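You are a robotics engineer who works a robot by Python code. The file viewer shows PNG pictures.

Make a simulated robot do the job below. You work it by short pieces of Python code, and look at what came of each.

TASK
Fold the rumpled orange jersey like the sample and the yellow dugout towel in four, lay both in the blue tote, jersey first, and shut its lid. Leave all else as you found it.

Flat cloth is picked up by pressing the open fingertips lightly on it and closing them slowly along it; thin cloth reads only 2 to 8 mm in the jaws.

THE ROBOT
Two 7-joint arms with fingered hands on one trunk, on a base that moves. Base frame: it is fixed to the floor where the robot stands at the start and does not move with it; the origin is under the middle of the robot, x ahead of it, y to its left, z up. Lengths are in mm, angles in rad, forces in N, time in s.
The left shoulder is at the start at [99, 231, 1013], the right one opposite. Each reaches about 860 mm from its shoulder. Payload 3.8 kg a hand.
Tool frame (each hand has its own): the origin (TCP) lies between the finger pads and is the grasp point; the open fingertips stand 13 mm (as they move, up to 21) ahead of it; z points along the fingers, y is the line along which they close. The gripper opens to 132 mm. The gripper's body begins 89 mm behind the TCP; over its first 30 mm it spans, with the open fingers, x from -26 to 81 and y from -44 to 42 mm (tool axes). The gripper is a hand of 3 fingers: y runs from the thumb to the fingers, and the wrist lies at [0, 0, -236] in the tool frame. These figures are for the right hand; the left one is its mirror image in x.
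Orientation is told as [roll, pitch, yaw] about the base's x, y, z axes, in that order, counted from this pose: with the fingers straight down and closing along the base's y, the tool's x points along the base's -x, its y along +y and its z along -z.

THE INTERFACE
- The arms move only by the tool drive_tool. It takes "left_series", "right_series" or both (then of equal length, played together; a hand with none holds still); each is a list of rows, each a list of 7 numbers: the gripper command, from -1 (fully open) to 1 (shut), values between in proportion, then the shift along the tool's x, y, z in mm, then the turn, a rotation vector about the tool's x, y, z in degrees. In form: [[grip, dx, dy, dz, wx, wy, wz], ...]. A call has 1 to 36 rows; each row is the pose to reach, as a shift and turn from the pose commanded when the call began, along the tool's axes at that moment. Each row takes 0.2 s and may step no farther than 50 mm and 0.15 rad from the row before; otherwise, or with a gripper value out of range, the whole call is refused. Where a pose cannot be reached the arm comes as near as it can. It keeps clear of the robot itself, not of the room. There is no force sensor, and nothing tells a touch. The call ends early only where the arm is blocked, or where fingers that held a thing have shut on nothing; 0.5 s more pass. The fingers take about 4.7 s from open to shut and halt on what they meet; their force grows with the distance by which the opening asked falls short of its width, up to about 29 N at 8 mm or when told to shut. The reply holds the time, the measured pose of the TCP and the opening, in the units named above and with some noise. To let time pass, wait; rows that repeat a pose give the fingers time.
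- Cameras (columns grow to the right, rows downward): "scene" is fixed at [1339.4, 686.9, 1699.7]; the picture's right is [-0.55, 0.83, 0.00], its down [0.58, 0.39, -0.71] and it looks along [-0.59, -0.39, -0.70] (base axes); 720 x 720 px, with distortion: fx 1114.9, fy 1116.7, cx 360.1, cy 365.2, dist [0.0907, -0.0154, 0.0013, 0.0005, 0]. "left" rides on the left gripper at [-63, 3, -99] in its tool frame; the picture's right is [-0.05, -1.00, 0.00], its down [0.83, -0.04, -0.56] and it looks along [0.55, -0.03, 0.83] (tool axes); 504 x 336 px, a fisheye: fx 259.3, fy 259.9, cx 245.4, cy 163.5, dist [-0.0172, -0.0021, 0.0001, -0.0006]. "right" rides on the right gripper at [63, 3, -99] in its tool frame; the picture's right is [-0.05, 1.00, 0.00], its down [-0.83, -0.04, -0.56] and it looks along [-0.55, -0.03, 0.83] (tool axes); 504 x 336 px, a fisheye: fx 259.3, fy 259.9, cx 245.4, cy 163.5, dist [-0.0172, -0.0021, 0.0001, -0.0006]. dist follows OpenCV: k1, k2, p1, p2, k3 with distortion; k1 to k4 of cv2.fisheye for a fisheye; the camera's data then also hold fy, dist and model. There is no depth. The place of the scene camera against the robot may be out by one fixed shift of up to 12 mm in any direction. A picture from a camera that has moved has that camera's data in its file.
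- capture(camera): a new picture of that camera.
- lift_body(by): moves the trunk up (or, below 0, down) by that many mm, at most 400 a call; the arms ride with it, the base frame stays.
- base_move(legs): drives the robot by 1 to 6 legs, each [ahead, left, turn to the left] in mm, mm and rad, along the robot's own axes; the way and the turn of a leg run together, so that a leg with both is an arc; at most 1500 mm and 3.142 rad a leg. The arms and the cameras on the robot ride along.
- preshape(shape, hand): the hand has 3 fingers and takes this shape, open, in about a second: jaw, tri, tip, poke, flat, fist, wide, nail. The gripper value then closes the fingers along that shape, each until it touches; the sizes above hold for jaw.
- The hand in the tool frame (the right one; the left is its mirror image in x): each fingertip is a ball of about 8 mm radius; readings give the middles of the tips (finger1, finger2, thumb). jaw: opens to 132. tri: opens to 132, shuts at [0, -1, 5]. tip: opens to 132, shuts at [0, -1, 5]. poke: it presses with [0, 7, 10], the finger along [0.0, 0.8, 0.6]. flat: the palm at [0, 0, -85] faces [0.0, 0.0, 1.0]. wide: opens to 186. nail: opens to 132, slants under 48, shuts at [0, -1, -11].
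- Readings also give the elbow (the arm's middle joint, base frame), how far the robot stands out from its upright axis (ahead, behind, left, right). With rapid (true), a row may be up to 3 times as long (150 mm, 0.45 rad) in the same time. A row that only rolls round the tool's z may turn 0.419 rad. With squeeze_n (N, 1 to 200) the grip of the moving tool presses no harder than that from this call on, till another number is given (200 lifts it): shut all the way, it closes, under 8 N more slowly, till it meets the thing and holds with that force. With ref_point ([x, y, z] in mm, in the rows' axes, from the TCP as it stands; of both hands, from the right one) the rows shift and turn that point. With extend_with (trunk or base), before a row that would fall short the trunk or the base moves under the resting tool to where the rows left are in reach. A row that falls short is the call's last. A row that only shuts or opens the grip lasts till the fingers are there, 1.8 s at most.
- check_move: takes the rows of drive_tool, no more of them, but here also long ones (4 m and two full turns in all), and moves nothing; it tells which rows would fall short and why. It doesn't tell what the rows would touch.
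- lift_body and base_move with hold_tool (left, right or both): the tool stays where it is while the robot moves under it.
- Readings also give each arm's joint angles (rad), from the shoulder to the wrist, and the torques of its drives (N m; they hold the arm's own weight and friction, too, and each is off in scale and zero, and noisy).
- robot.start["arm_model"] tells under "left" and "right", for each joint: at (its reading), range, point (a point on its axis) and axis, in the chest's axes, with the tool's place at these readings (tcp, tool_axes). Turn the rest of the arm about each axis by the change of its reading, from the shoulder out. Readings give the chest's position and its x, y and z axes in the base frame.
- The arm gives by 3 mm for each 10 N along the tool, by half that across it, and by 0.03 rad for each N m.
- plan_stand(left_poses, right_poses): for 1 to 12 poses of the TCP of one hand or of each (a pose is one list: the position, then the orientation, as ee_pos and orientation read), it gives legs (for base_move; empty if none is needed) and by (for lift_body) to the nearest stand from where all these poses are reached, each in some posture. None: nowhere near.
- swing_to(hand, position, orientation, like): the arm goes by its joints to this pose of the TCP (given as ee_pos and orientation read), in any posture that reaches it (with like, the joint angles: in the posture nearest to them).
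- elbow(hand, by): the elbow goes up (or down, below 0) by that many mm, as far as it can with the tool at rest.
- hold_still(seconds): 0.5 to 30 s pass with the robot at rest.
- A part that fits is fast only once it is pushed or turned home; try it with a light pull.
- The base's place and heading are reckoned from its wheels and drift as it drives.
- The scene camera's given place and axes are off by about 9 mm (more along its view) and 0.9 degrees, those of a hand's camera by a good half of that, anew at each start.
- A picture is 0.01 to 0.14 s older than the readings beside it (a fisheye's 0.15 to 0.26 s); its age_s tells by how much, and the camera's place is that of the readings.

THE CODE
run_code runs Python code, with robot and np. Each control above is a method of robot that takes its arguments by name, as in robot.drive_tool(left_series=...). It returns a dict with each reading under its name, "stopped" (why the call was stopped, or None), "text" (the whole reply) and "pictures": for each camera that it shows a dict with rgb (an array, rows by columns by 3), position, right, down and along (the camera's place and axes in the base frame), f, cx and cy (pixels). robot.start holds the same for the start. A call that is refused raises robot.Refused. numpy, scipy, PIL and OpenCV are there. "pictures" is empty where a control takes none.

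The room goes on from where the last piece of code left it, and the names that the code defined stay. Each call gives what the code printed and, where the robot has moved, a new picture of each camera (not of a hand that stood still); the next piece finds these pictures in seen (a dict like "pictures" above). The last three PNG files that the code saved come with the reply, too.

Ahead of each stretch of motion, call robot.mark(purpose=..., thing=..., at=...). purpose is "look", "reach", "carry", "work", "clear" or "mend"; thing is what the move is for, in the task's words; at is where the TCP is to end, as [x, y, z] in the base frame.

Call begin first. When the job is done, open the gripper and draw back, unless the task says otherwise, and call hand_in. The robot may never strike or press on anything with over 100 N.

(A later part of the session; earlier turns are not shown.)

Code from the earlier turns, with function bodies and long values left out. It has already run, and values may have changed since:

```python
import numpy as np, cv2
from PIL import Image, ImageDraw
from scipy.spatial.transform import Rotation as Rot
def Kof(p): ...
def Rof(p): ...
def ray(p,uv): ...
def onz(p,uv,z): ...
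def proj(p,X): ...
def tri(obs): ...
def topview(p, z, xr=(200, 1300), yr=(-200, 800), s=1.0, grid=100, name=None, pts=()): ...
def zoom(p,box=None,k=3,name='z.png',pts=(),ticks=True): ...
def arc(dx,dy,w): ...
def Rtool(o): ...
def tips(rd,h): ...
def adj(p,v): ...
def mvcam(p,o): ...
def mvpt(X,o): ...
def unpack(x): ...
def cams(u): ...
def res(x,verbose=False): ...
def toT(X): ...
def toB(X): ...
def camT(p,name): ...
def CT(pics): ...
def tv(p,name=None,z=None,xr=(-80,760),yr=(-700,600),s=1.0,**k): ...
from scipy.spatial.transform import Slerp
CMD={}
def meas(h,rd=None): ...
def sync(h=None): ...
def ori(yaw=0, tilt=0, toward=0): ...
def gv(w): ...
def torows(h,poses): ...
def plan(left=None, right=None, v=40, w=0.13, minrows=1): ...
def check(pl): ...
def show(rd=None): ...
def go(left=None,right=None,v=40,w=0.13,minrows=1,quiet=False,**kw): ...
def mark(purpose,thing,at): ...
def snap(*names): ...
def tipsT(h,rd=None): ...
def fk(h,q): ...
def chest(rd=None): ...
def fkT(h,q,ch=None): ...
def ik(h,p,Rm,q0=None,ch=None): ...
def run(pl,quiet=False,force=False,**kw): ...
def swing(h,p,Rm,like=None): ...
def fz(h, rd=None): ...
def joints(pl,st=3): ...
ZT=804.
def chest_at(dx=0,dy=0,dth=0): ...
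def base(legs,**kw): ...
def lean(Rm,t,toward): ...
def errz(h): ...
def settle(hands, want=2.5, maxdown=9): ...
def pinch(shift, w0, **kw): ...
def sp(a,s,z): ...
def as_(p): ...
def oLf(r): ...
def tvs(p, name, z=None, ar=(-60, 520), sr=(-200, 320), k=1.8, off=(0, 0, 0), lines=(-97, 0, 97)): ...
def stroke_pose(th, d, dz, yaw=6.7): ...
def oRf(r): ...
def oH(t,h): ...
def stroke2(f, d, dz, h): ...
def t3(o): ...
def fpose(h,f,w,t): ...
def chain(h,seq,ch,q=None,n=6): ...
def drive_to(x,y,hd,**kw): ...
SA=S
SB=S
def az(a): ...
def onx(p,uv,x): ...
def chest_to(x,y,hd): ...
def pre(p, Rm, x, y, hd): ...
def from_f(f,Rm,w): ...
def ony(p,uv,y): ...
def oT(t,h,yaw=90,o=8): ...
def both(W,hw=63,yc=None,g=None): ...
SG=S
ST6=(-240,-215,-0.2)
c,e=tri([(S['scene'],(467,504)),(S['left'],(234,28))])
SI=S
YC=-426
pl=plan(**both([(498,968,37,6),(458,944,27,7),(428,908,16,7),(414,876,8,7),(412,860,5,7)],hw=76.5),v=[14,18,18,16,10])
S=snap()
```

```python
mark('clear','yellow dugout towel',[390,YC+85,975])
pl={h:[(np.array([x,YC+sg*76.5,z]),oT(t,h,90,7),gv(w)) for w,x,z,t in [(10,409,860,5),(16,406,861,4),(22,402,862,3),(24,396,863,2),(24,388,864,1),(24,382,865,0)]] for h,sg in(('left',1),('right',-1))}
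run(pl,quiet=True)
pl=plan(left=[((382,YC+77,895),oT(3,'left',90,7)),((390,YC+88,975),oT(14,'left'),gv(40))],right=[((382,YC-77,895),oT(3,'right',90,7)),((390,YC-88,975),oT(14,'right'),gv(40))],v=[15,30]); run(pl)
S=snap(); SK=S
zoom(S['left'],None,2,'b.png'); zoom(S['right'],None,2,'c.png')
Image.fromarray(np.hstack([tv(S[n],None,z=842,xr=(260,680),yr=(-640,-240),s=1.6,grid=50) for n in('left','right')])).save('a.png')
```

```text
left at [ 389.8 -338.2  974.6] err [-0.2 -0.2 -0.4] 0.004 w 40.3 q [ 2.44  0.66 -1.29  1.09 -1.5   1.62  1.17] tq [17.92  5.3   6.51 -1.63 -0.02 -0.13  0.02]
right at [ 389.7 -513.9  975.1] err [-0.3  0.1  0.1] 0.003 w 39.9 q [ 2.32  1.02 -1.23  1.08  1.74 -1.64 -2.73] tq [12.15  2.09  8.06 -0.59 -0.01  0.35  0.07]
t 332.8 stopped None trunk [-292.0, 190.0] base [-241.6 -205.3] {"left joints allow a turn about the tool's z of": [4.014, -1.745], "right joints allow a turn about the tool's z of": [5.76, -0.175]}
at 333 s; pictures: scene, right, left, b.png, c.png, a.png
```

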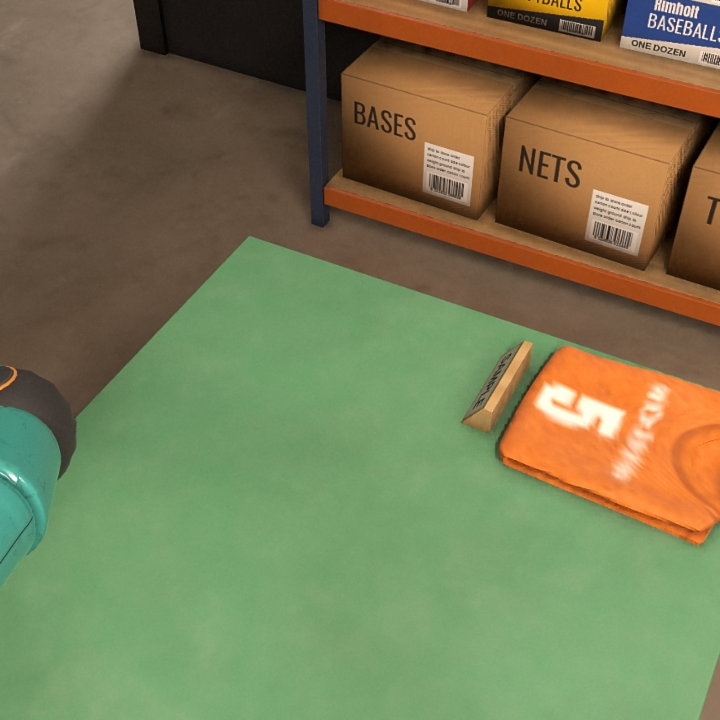

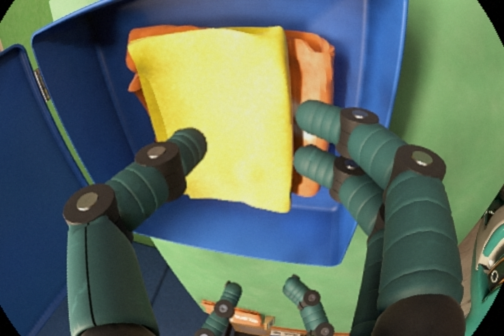

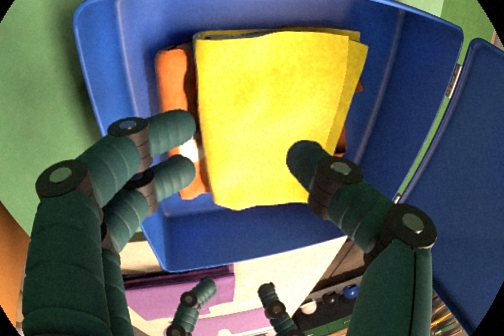

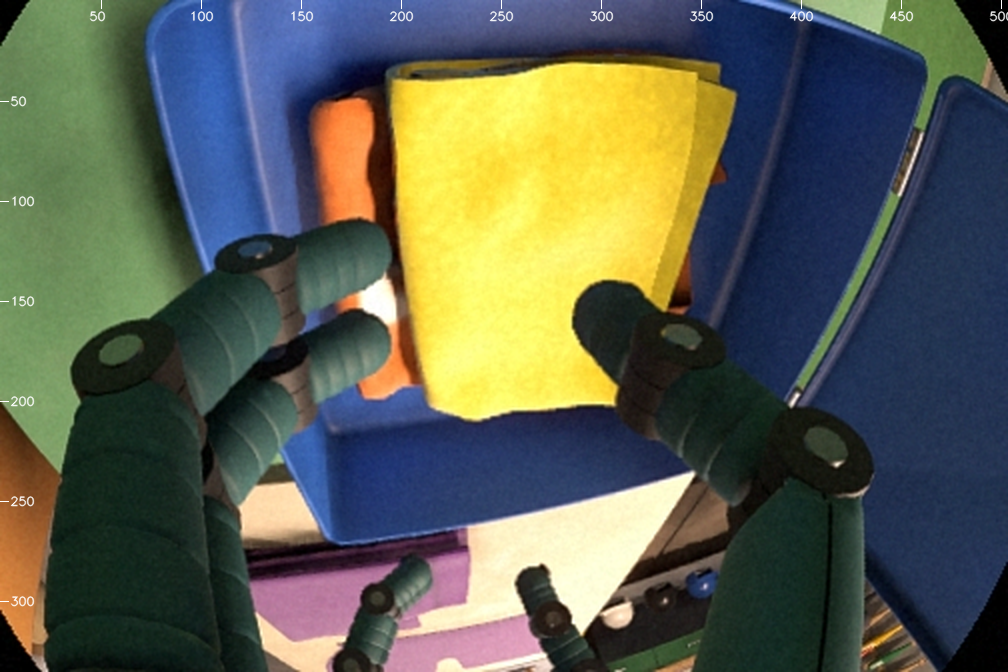

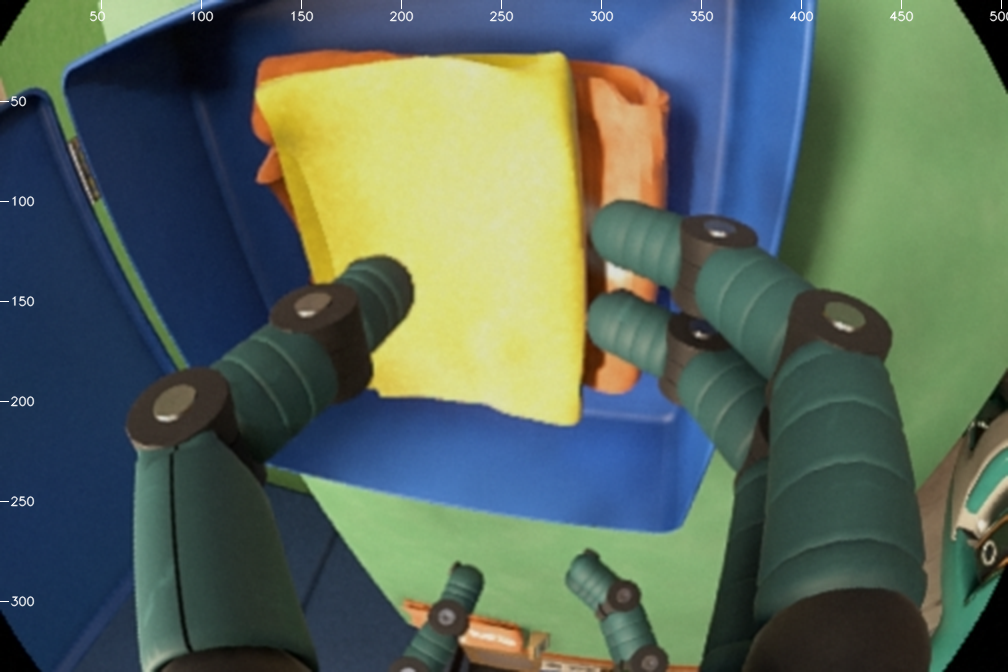

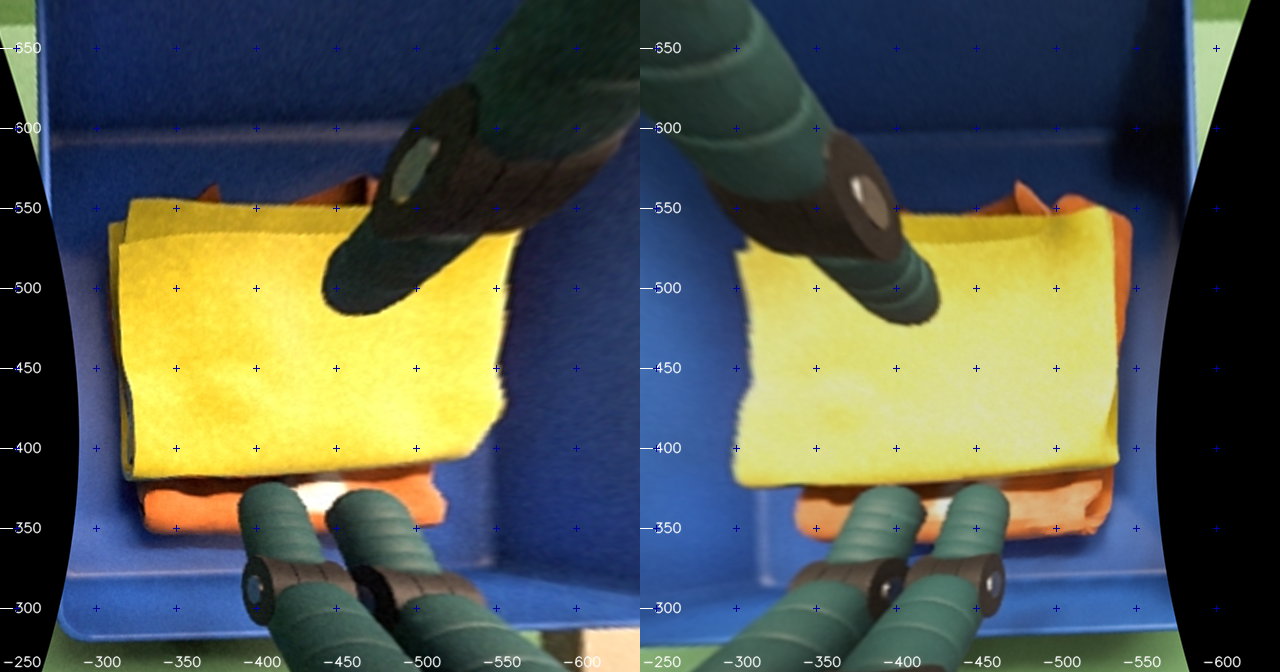

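```python
zoom(SK['left'],(380,10,504,230),4.5,'a.png')
zoom(SK['right'],(0,10,150,260),4,'b.png')
zoom(SI['right'],(0,100,240,300),4,'c.png')
print('hinge L',tri([(SK['left'],(459,65)),(SI['left'],(287,6))]),tri([(SK['left'],(449,97)),(SI['left'],(285,34))]))
print('hinge R',tri([(SK['right'],(35,69)),(SI['right'],(203,7))]),tri([(SK['right'],(49,100)),(SI['right'],(206,35))]))
for z in (900,905,910): print(z,onz(SK['left'],(454,81),z),onz(SK['right'],(42,85),z))
for n,u in [('left',(73,22)),('left',(462,35)),('left',(165,272)),('right',(341,265)),('right',(32,37)),('right',(135,234))]: print(n,u,onz(SK[n],u,902))
```

```text
hinge L (array([ 627.3, -301.1,  911.9]), [0.5, 0.5]) (array([ 627. , -338.6,  914.8]), [0.1, 0.1])
hinge R (array([ 637.6, -542.2,  906.7]), [1.6, 1.6]) (array([ 641.5, -500.2,  901.8]), [0.8, 0.8])
900 [ 650.4 -324.9  900. ] [ 647.2 -520.6  900. ]
905 [ 641.4 -323.1  905. ] [ 638.5 -522.5  905. ]
910 [ 632.4 -321.2  910. ] [ 629.8 -524.4  910. ]
left (73, 22) [ 305.4 -284.7  902. ]
left (462, 35) [ 630.5 -270.4  902. ]
left (165, 272) [ 313.6 -596.1  902. ]
right (341, 265) [ 296.5 -278.   902. ]
right (32, 37) [ 630.7 -579.1  902. ]
right (135, 234) [ 610.3 -255.5  902. ]
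at 333 s; pictures: a.png, b.png, c.png
```

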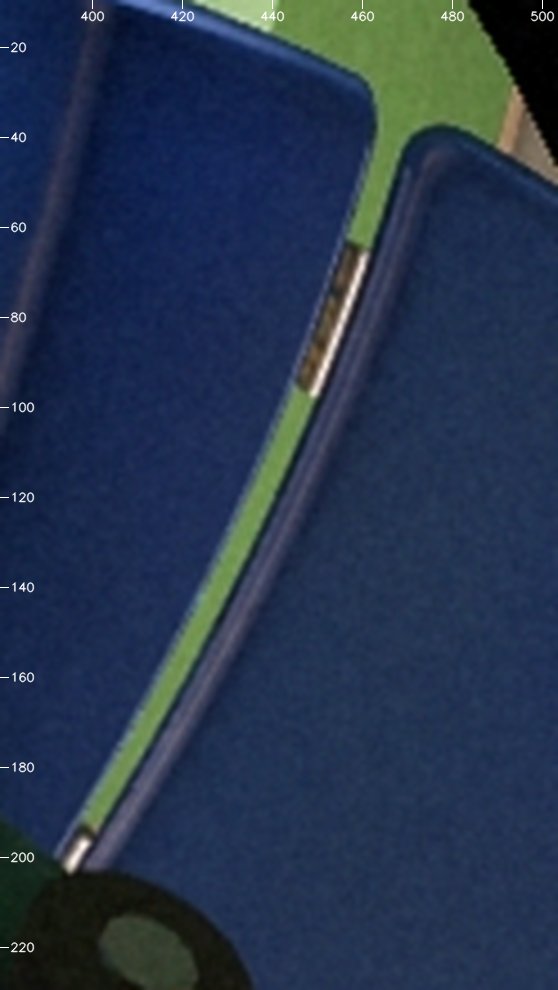

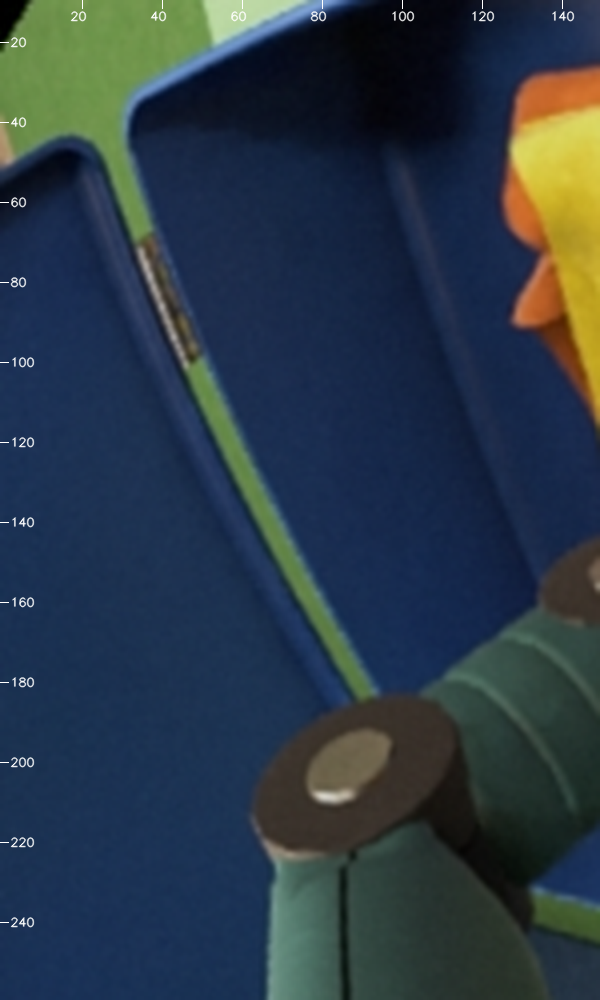

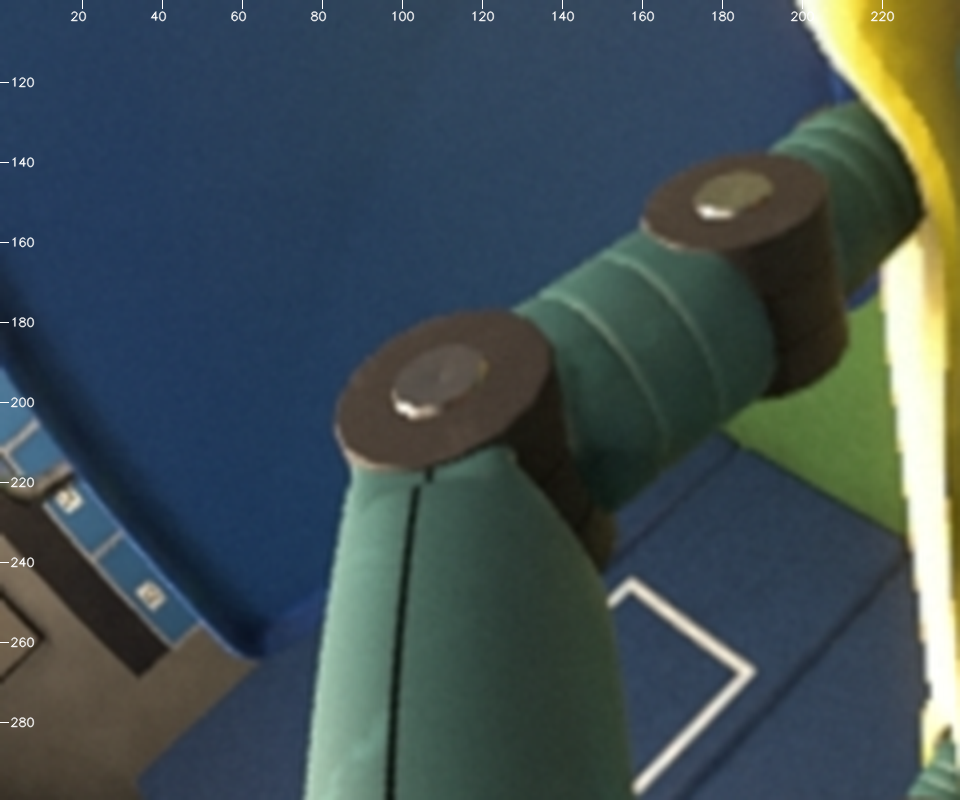

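```python
Hh=np.array([634,0,908.]); YE=-272
def un(th): t=np.radians(th); return np.array([-np.cos(t),0,np.sin(t)]),np.array([np.sin(t),0,np.cos(t)])
def lidpose(th,r,n,dy,skew,rad=0):
    # left hand at the lid's left edge; skew: fingers lean toward the lid's back normal, rad: toward the hinge
    u,nn=un(th); Y=np.array([0,1,0.]); s,c=np.sin(np.radians(skew)),np.cos(np.radians(skew))
    z=s*nn-c*Y; y=c*nn+s*Y; Rm=np.c_[np.cross(y,z),y,z]
    Rm=Rot.from_rotvec(nn*np.radians(rad)).as_matrix()@Rm
    return Hh+r*u+n*nn+Y*(YE+dy),Rm
for r,sk in [(130,40),(130,50),(90,45),(90,50),(130,55)]:
    p,Rm=lidpose(105,r,11,-36,sk); q,e=ik('left',p,Rm)
    print(r,sk,p.round(),Rm[:,2].round(2),q.round(2).tolist(),round(e,1),check({'left':[(p,Rm,0)]})[:160].replace('\n',' | '))
print(lidpose(40,200,11,-20,0,30)[1][:,2])
zoom(SG['left'],(380,170,504,336),5,'a.png'); zoom(SA['left'],(0,130,180,336),4,'b.png'); zoom(SK['right'],(400,150,504,336),4,'c.png')
```

```text
130 40 [ 678. -308. 1031.] [ 0.6 -0.8 -0.2] [2.28, 0.55, -2.13, 0.19, -2.69, -0.61, 0.49] 16.4 left hand would fall short: row 1 (row 1: the arm is stretched; short by 13.0 mm and 0.105 rad; no clear posture reaches the last pose from here; it does with t
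130 50 [ 678. -308. 1031.] [ 0.7 -0.6 -0.2] [2.37, 0.54, -2.35, 0.33, -2.61, -0.4, 0.6] 0.4 every row is in reach | left fingertips at the last pose, as now bent (base frame): [[1181.0, 714.0, 1037.0], [1182.0, 708.0, 1013.0], [1228.0, 680.0, 1035.0]]
90 45 [ 668. -308.  992.] [ 0.7 -0.7 -0.2] [2.31, 0.63, -2.13, 0.47, -2.57, -0.4, 0.33] 0.2 every row is in reach | left fingertips at the last pose, as now bent (base frame): [[1184.0, 706.0, 997.0], [1185.0, 699.0, 974.0], [1228.0, 668.0, 997.0]]
90 50 [ 668. -308.  992.] [ 0.7 -0.6 -0.2] [2.36, 0.67, -2.14, 0.63, -2.55, -0.22, 0.3] 0.1 every row is in reach | left fingertips at the last pose, as now bent (base frame): [[1182.0, 704.0, 998.0], [1183.0, 698.0, 975.0], [1230.0, 670.0, 996.0]]
130 55 [ 678. -308. 1031.] [ 0.8 -0.6 -0.2] [2.17, 0.62, -1.1, 0.52, -1.56, 0.4, -1.59] 0.4 every row is in reach | left fingertips at the last pose, as now bent (base frame): [[1180.0, 712.0, 1037.0], [1180.0, 706.0, 1014.0], [1229.0, 682.0, 1034.0]]
[ 0.4 -0.9 -0.3]
at 333 s; pictures: scene, a.png, b.png, c.png
```

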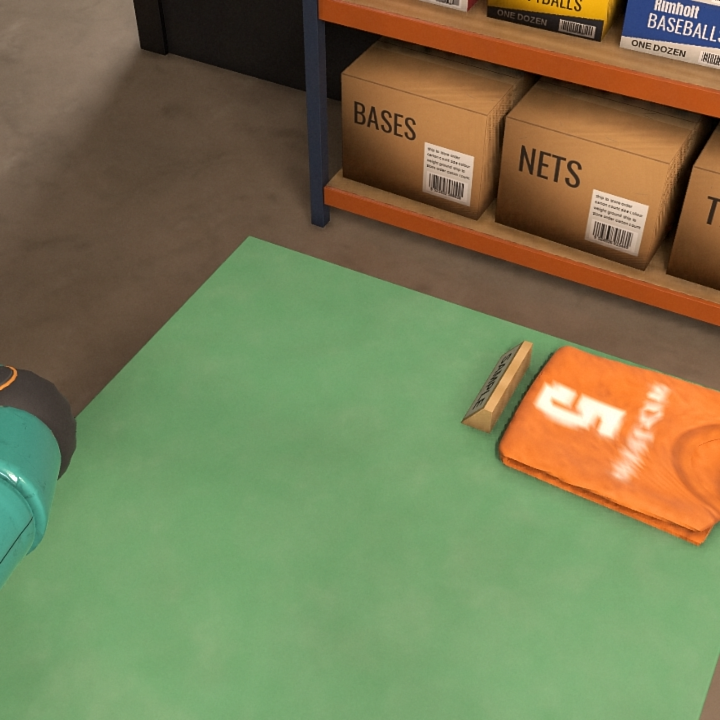

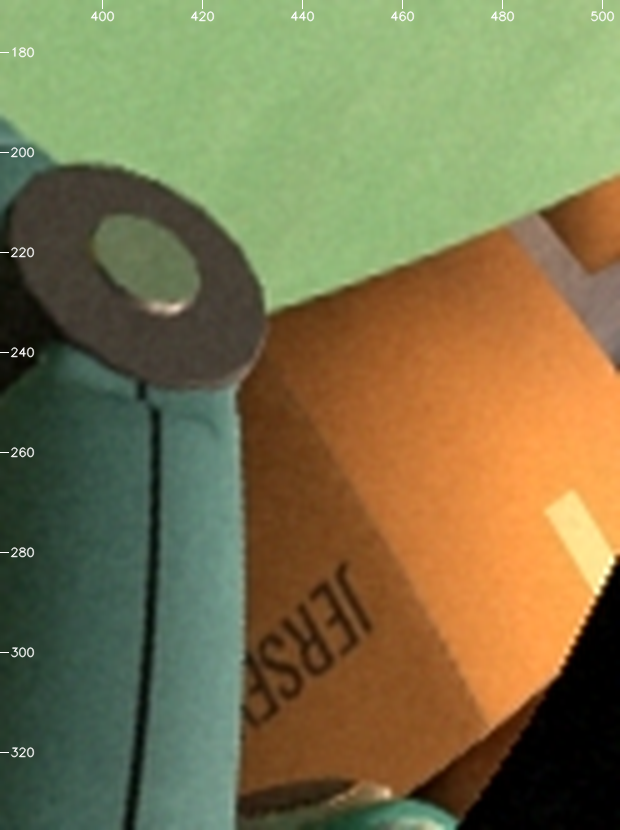

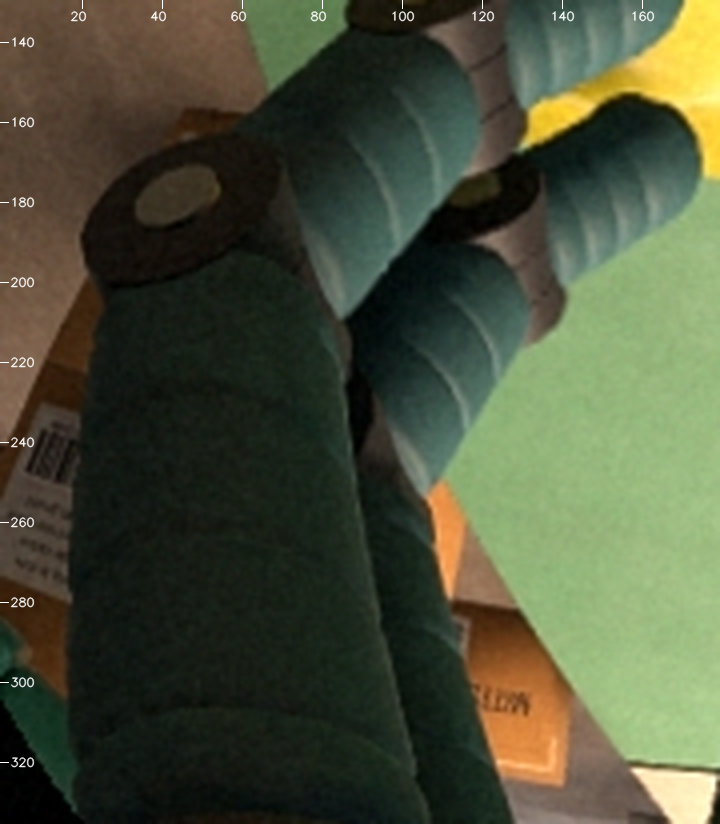

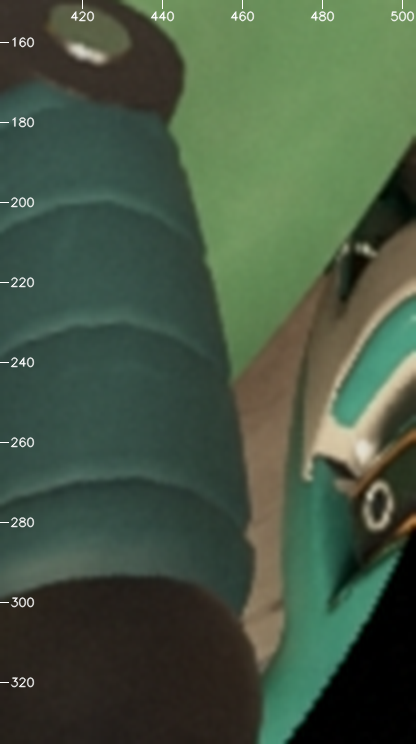

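```python
print('carton corner',tri([(SB['left'],(257,307)),(SG['left'],(477,317))]))
print('carton edge low',[ (onx(SG['left'],u,-335).round().tolist()) for u in [(440,250),(477,317)]])
# torso outline as seen by the right camera: nearest X at the robot's middle line
for u in [(470,290),(472,262),(477,232),(484,215)]:
    print(u,[ony(SK['right'],u,y).round().tolist() for y in (-230,-130)])
print('table edge',onz(SK['right'],(458,244),ZT),onz(SK['right'],(500,188),ZT))
```

```text
carton corner (array([124.1, 219.2, 949.8]), [104.7, 104.7])
carton edge low [[-335.0, -530.0, 676.0], [-335.0, -517.0, 1000.0]]
(470, 290) [[42.0, -230.0, 922.0], [-51.0, -130.0, 883.0]]
(472, 262) [[22.0, -230.0, 867.0], [-75.0, -130.0, 813.0]]
(477, 232) [[-16.0, -230.0, 800.0], [-124.0, -130.0, 726.0]]
(484, 215) [[-58.0, -230.0, 755.0], [-179.0, -130.0, 668.0]]
table edge [  15.6 -193.4  804. ] [  18.6 -354.7  804. ]
at 333 s; pictures: none, as the robot has not moved
```

```python
def cage(th,r,nt,dyt,z,w):
    # left thumb ball at (r,nt,YE+dyt) in the lid's axes, behind the lid; the fingers are on its inner side
    u,nn=un(th); z=np.array(z,float); z/=np.linalg.norm(z)
    y=np.cross(z,u); y/=np.linalg.norm(y)
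    if y@nn>0: y=-y
    Rm=np.c_[np.cross(y,z),y,z]; tb=Hh+r*u+nt*nn+np.array([0,YE+dyt,0])
    return tb-Rm@np.array([0,-(w/2+9),4.3]),Rm,gv(w)
Z0=np.array([0.77,-0.61,-0.17])
P_pre=cage(105,110,-35,16,Z0,50); P_1=cage(105,110,40,14,Z0,50); P_2=cage(105,110,40,-14,Z0,50)
print(P_pre[0],P_1[0],P_2[0]); print(P_pre[1].round(2))
mid=Slerp([0,1],Rot.from_matrix([CMD['left'][1],P_pre[1]]))(0.5).as_matrix()
pl=plan(left=[((490,-305,1000),mid,gv(50)),P_pre],right=[((310,-500,1025),oT(30,'right',90,5),gv(30)),((232,-470,1075),oT(45,'right',90,3))],v=35,w=0.13)
print(len(pl['left']),check(pl)); joints(pl,3)
pl2=plan(left=[((490,-305,1000),mid,gv(50)),P_pre,P_1,P_2],v=35); print(check(pl2)); joints(pl2,4)
```

```text
[ 605.2 -280.3 1029.4] [ 677.7 -282.3 1010. ] [ 677.7 -310.3 1010. ]
[[ 0.2 -0.6  0.8]
 [ 0.  -0.8 -0.6]
 [ 1.   0.2 -0.2]]
12 every row is in reach
left fingertips at the last pose, as now bent (base frame): [[1210.0, 604.0, 1021.0], [1209.0, 609.0, 1045.0], [1160.0, 634.0, 1024.0]]
right fingertips at the last pose, as now bent (base frame): [[1426.0, 253.0, 1051.0], [1402.0, 249.0, 1052.0], [1410.0, 290.0, 1093.0]]
left [ 438.2 -320.4  987. ] [2.34, 0.85, -1.21, 1.25, -1.55, 1.35, 1.36] 0.0
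left [ 490. -305. 1000.] [2.21, 0.98, -1.14, 1.34, -1.64, 1.05, 1.57] 0.0
left [ 545.6 -291.7 1014.1] [2.08, 1.02, -1.08, 1.35, -1.82, 0.73, 1.84] 0.0
left [ 605.2 -280.3 1029.4] [1.95, 0.94, -0.95, 1.24, -2.21, 0.5, 2.24] 0.0
right [ 349.7 -508.6 1000. ] [2.32, 1.21, -1.18, 1.46, 1.7, -1.56, -2.54] 0.0
right [ 310. -500. 1025.] [2.34, 1.34, -1.14, 1.74, 1.66, -1.51, -2.38] 0.0
right [ 270.8 -487.4 1050. ] [2.38, 1.44, -1.09, 1.97, 1.62, -1.49, -2.23] 0.0
right [ 232. -470. 1075.] [2.44, 1.5, -1.04, 2.16, 1.58, -1.5, -2.08] 0.0
every row is in reach
left fingertips at the last pose, as now bent (base frame): [[1232.0, 679.0, 1002.0], [1230.0, 685.0, 1025.0], [1182.0, 710.0, 1005.0]]
left [ 455.  -315.   991.2] [2.3, 0.9, -1.18, 1.29, -1.57, 1.25, 1.43] 0.0
left [ 524.4 -294.4 1011.6] [2.13, 1.02, -1.1, 1.37, -1.75, 0.84, 1.74] 0.0
left [ 605.1 -280.3 1029.4] [1.95, 0.94, -0.95, 1.24, -2.21, 0.5, 2.24] 0.0
left [ 677.7 -310.3 1010. ] [2.06, 0.59, -0.82, 0.53, -1.66, 0.41, 1.39] 0.0
at 333 s; pictures: scene
```

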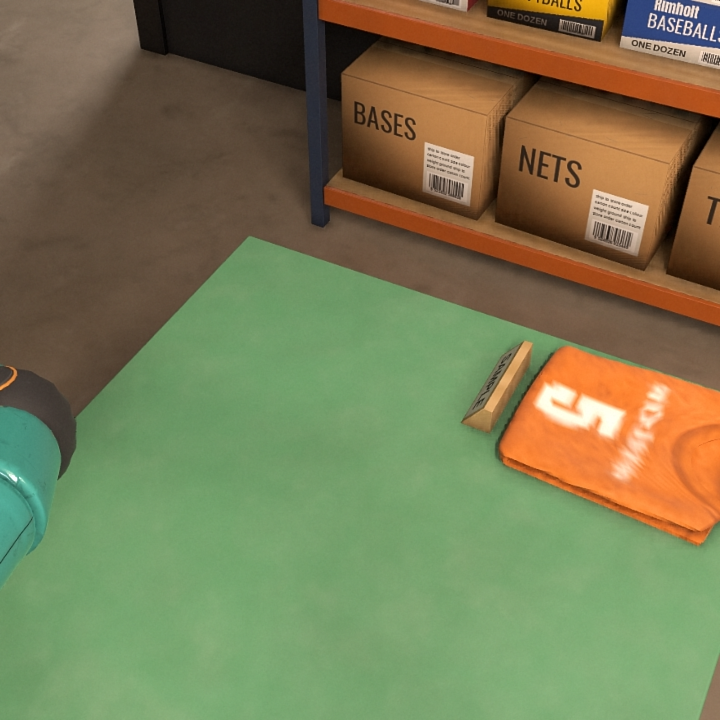

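```python
mark('reach','lid of the blue tote',P_pre[0])
run(pl)
S=snap(); SL=S
def lidpts(th):
    u,nn=un(th); return [Hh+r*u+n*nn+[0,YE,0] for r in (20,110,200,325) for n in (0,20)]
zoom(S['left'],None,2,'b.png',pts=lidpts(105)); zoom(S['right'],None,2,'c.png',pts=lidpts(105)+[Hh+348*un(105)[0]+10*un(105)[1]+[0,-426,0]])
```

```text
left at [ 605.4 -279.9 1029.2] err [ 0.2  0.4 -0.2] 0.005 w 49.8 q [ 1.98  0.96 -1.03  1.24 -2.2   0.46  2.29] tq [17.44  5.46  7.91  0.48 -0.2  -0.81  0.07]
right at [ 231.5 -469.5 1074.9] err [-0.5  0.5 -0.1] 0.005 w 30.0 q [ 2.43  1.51 -1.04  2.16  1.58 -1.49 -2.08] tq [ 6.64 -1.14  7.33 -2.96 -0.32  0.6   0.05]
t 335.7 stopped None trunk [-292.0, 190.0] base [-241.5 -205.4] {"left joints allow a turn about the tool's z of": [6.283, -1.745], "right joints allow a turn about the tool's z of": [5.061, -0.873]}
at 336 s; pictures: scene, right, left, b.png, c.png
```

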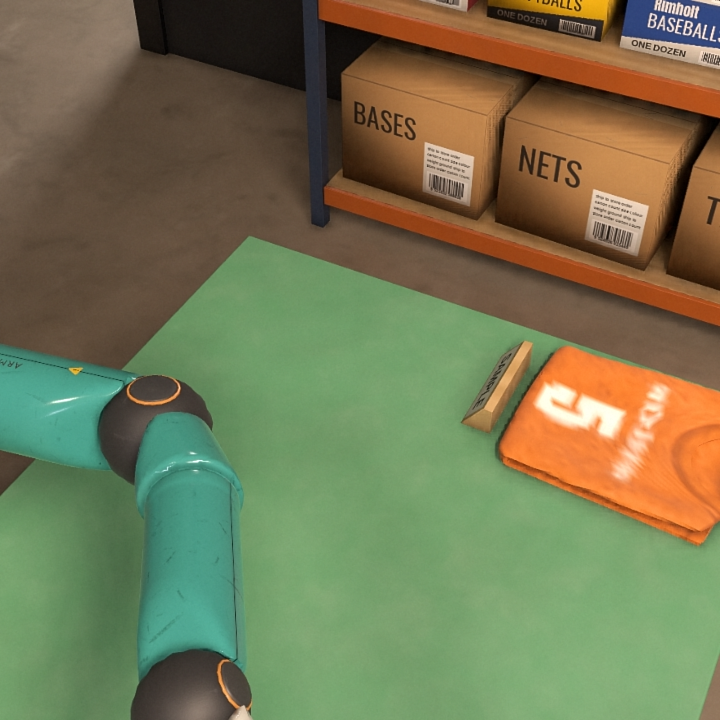

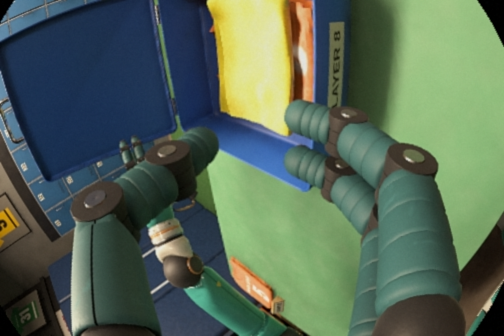

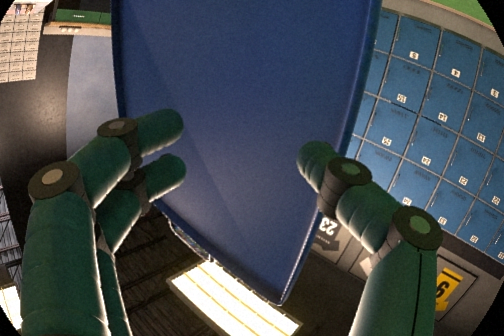

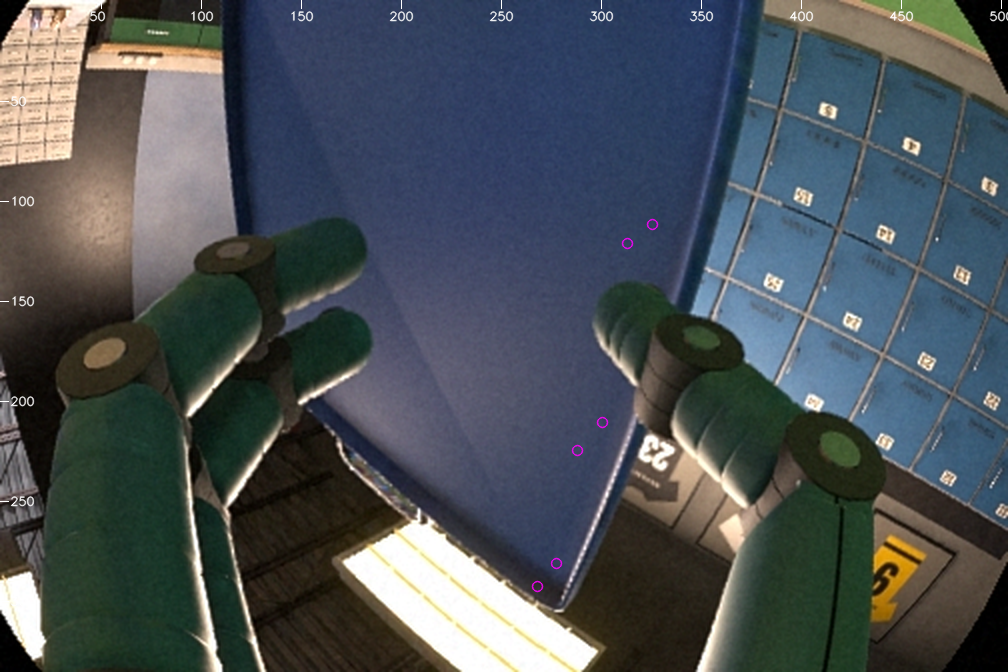

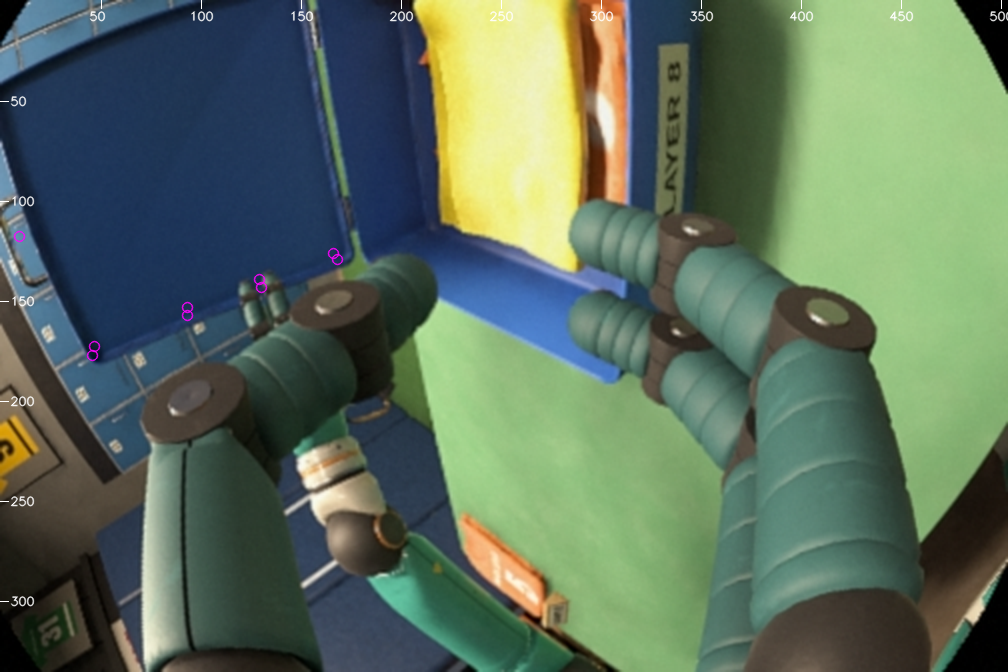

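```python
print('left tips in right cam',proj(S['right'],tipsT('left')).round(1))
print('top-left corner',tri([(S['left'],(281,304)),(S['right'],(47,180))]),tri([(S['left'],(281,304)),(SI['right'],(62,263))]))
print('handle leg',tri([(S['left'],(211,260)),(S['right'],(23,140))]))
u,nn=un(105)
def onplane(c,uv,p0,nrm):
    o=np.array(c['position']); d=ray(c,uv)[0]; return o+d*((p0-o)@nrm)/(d@nrm)
for name,uvs in dict(sil=[(381,10),(366,80),(347,150),(312,245)],rim=[(365,10),(353,80),(337,148),(304,250)]).items():
    for n in (0,10,20):
        P_=[onplane(S['left'],q,Hh+n*nn,nn) for q in uvs]; print(name,n,[(round((p-Hh)@u),round(p[1])) for p in P_])
for n in (0,10):
    P_=[onplane(S['right'],q,Hh+n*nn,nn) for q in [(172,132),(110,156),(55,180)]]; print('right',n,[(round((p-Hh)@u),round(p[1])) for p in P_])
P_=[onplane(SK['left'],q,Hh,nn) for q in [(478,38),(500,48)]]; print('SK left',[(round((p-Hh)@u),round(p[1])) for p in P_])
im=S['left']['rgb'].astype(float); S2=dict(S['left']); S2['rgb']=np.clip(255*(im/255)**0.6,0,255).astype(np.uint8)
zoom(S2,(250,0,420,320),3.2,'a.png')
```

```text
left tips in right cam [[135.8 141.1]
 [124.2 145.7]
 [135.1 156.8]]
top-left corner (array([ 722.7, -257.1, 1226.5]), [5.9, 5.9]) (array([ 720.3, -253.7, 1225.9]), [2.6, 2.6])
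handle leg (array([ 723.8, -366.5, 1235.6]), [6.5, 6.5])
sil 0 [(40, -247), (77, -248), (119, -248), (208, -248)]
sil 10 [(39, -249), (79, -250), (124, -250), (220, -250)]
sil 20 [(39, -251), (82, -252), (130, -251), (232, -252)]
rim 0 [(42, -255), (79, -255), (120, -254), (218, -253)]
rim 10 [(42, -257), (82, -257), (126, -256), (232, -255)]
rim 20 [(41, -260), (84, -259), (132, -258), (245, -257)]
right 0 [(13, -263), (163, -260), (308, -257)]
right 10 [(12, -258), (164, -255), (312, -252)]
SK left [(11, -264), (38, -261)]
at 336 s; pictures: a.png
```

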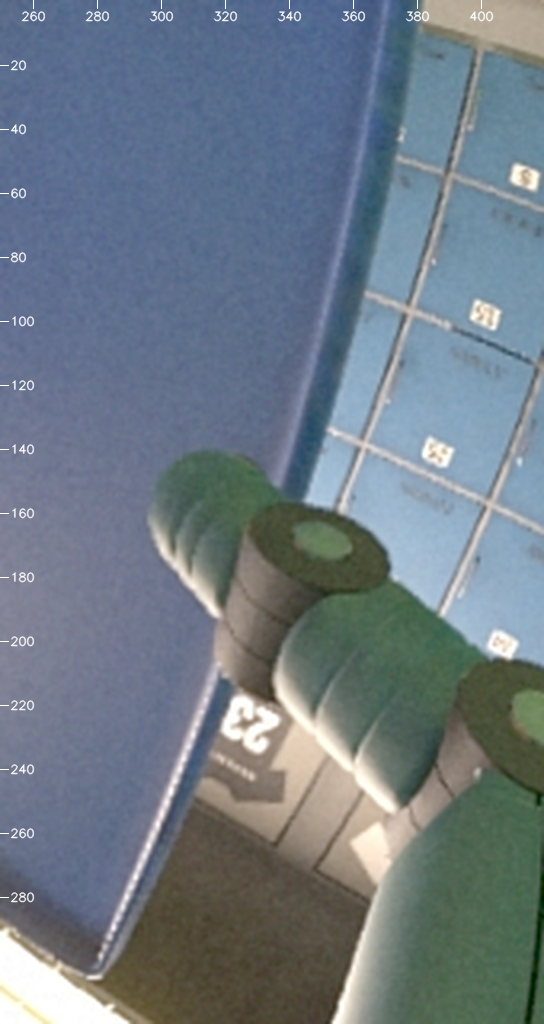

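```python
YE=-252
P_0=cage(105,108,-12,17,Z0,54); P_1=cage(105,105,44,15,Z0,54); P_2=cage(105,105,46,-12,Z0,54)
mark('reach','lid of the blue tote',P_2[0])
pl=plan(left=[P_0,P_1,P_2],v=[14,16,10]); print(len(pl['left']),check(pl)); run(pl)
S=snap()
def bright(c,g=0.65): d=dict(c); d['rgb']=np.clip(255*(c['rgb']/255.)**g,0,255).astype(np.uint8); return d
zoom(bright(S['left']),None,2,'b.png',pts=lidpts(105)); zoom(S['right'],None,2,'c.png',pts=lidpts(105))
```

```text
9 every row is in reach
left fingertips at the last pose, as now bent (base frame): [[1215.0, 678.0, 997.0], [1214.0, 683.0, 1020.0], [1157.0, 713.0, 998.0]]
left at [ 680.6 -289.4 1003.5] err [-0.4  0.5 -0.5] 0.002 w 54.1 q [ 2.05  0.67 -0.98  0.59 -1.49  0.36  1.38] tq [20.21  6.25  4.73  1.25  0.12 -1.    0.07]
right at [ 231.8 -469.5 1075.4] err [-0.2  0.5  0.4] 0.004 w 30.0 q [ 2.44  1.51 -1.04  2.16  1.58 -1.49 -2.08] tq [ 6.93 -0.04  7.44 -2.86 -0.38  0.57  0.03]
t 337.9 stopped None trunk [-292.0, 190.0] base [-241.5 -205.4] {"left joints allow a turn about the tool's z of": [4.363, -2.967]}
at 338 s; pictures: scene, left, b.png, c.png
```

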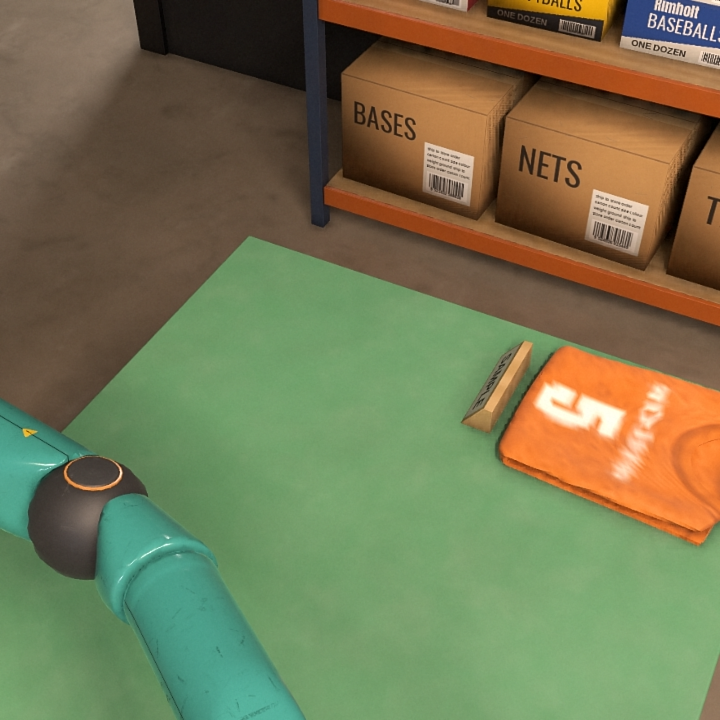

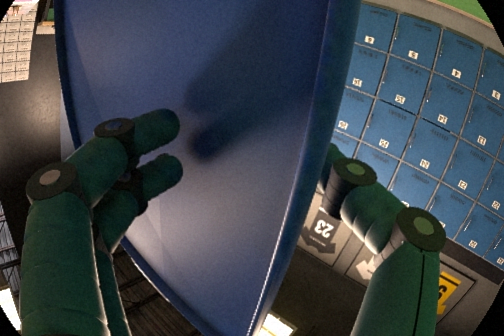

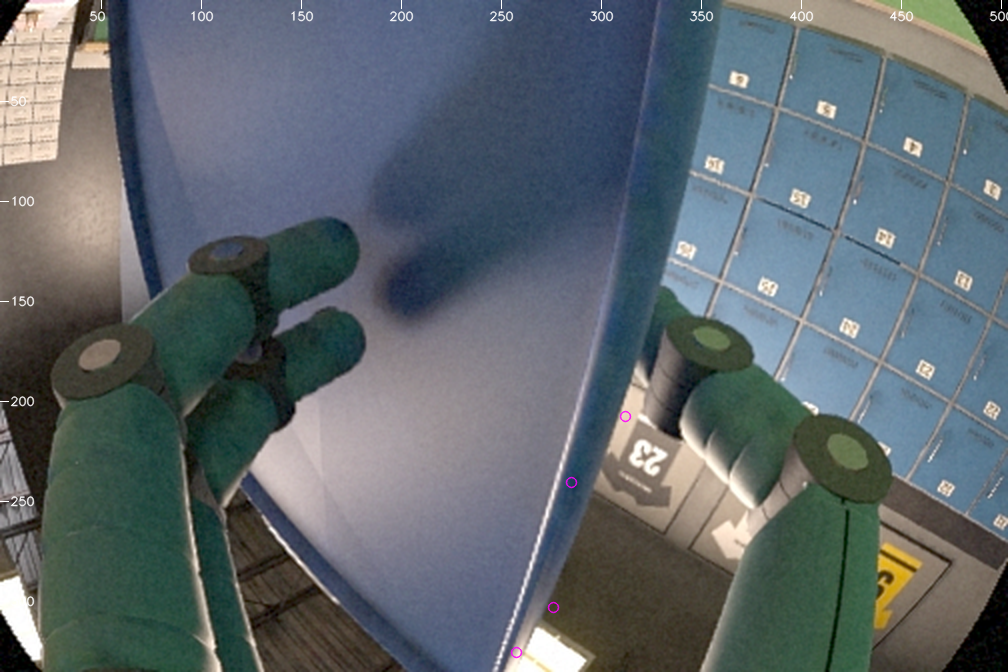

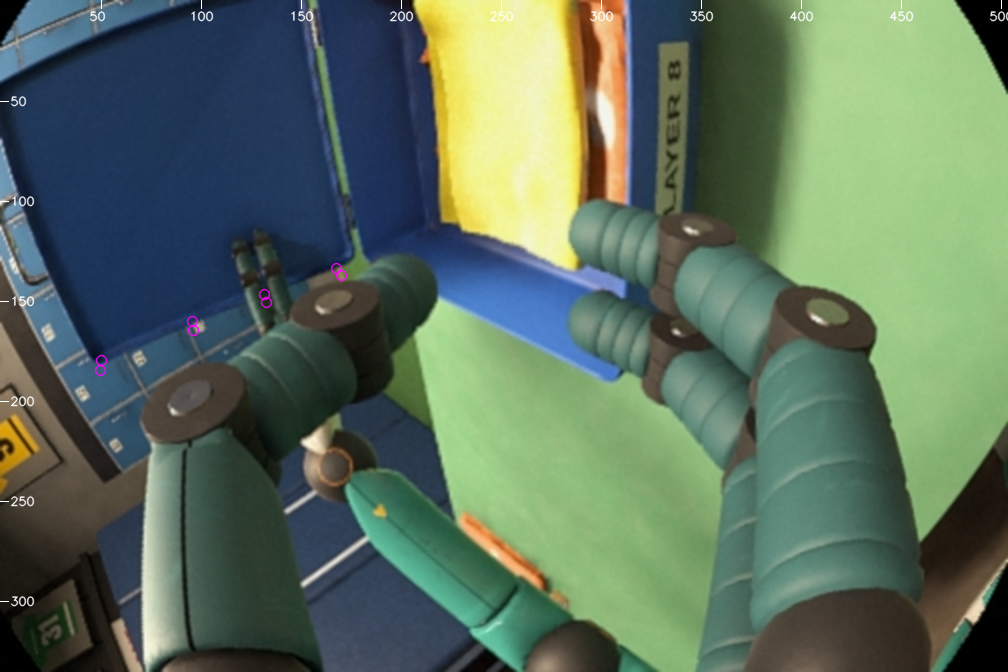

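```python
def zof(th): return np.array([np.interp(th,[45,80,105],v) for v in ([0.60,0.70,0.77],[-0.68,-0.66,-0.61],[-0.42,-0.27,-0.17])])
W=[cage(th,r,nt,-14,zof(th),w) for th,r,nt,w in [(101,110,40,50),(93,128,36,46),(86,145,34,42),(80,160,33,40)]]
mark('work','lid of the blue tote',W[-1][0])
pl=plan(left=W,v=[7,11,13,13]); print(len(pl['left']),check(pl)); run(pl)
S=snap()
zoom(bright(S['left']),None,2,'b.png',pts=lidpts(80)); zoom(S['right'],None,2,'c.png',pts=lidpts(80)+[Hh+348*un(80)[0]+8*un(80)[1]+[0,-420,0]])
```

```text
9 every row is in reach
left fingertips at the last pose, as now bent (base frame): [[1211.0, 607.0, 1052.0], [1217.0, 611.0, 1075.0], [1159.0, 652.0, 1072.0]]
left at [ 615.  -283.3 1069. ] err [-0.3  0.   0.1] 0.006 w 40.6 q [ 2.17  0.92 -1.14  1.   -1.6   0.54  1.48] tq [18.37  5.81  6.72 -0.38 -0.02 -0.97  0.06]
right at [ 232.  -469.6 1075.1] err [0.  0.4 0.1] 0.006 w 30.0 q [ 2.44  1.51 -1.03  2.16  1.58 -1.49 -2.09] tq [ 6.72 -0.63  7.55 -2.53 -0.43  0.54  0.1 ]
t 340.1 stopped None trunk [-292.0, 190.0] base [-241.5 -205.4] {"left joints allow a turn about the tool's z of": [4.363, -1.571]}
at 340 s; pictures: scene, left, b.png, c.png
```

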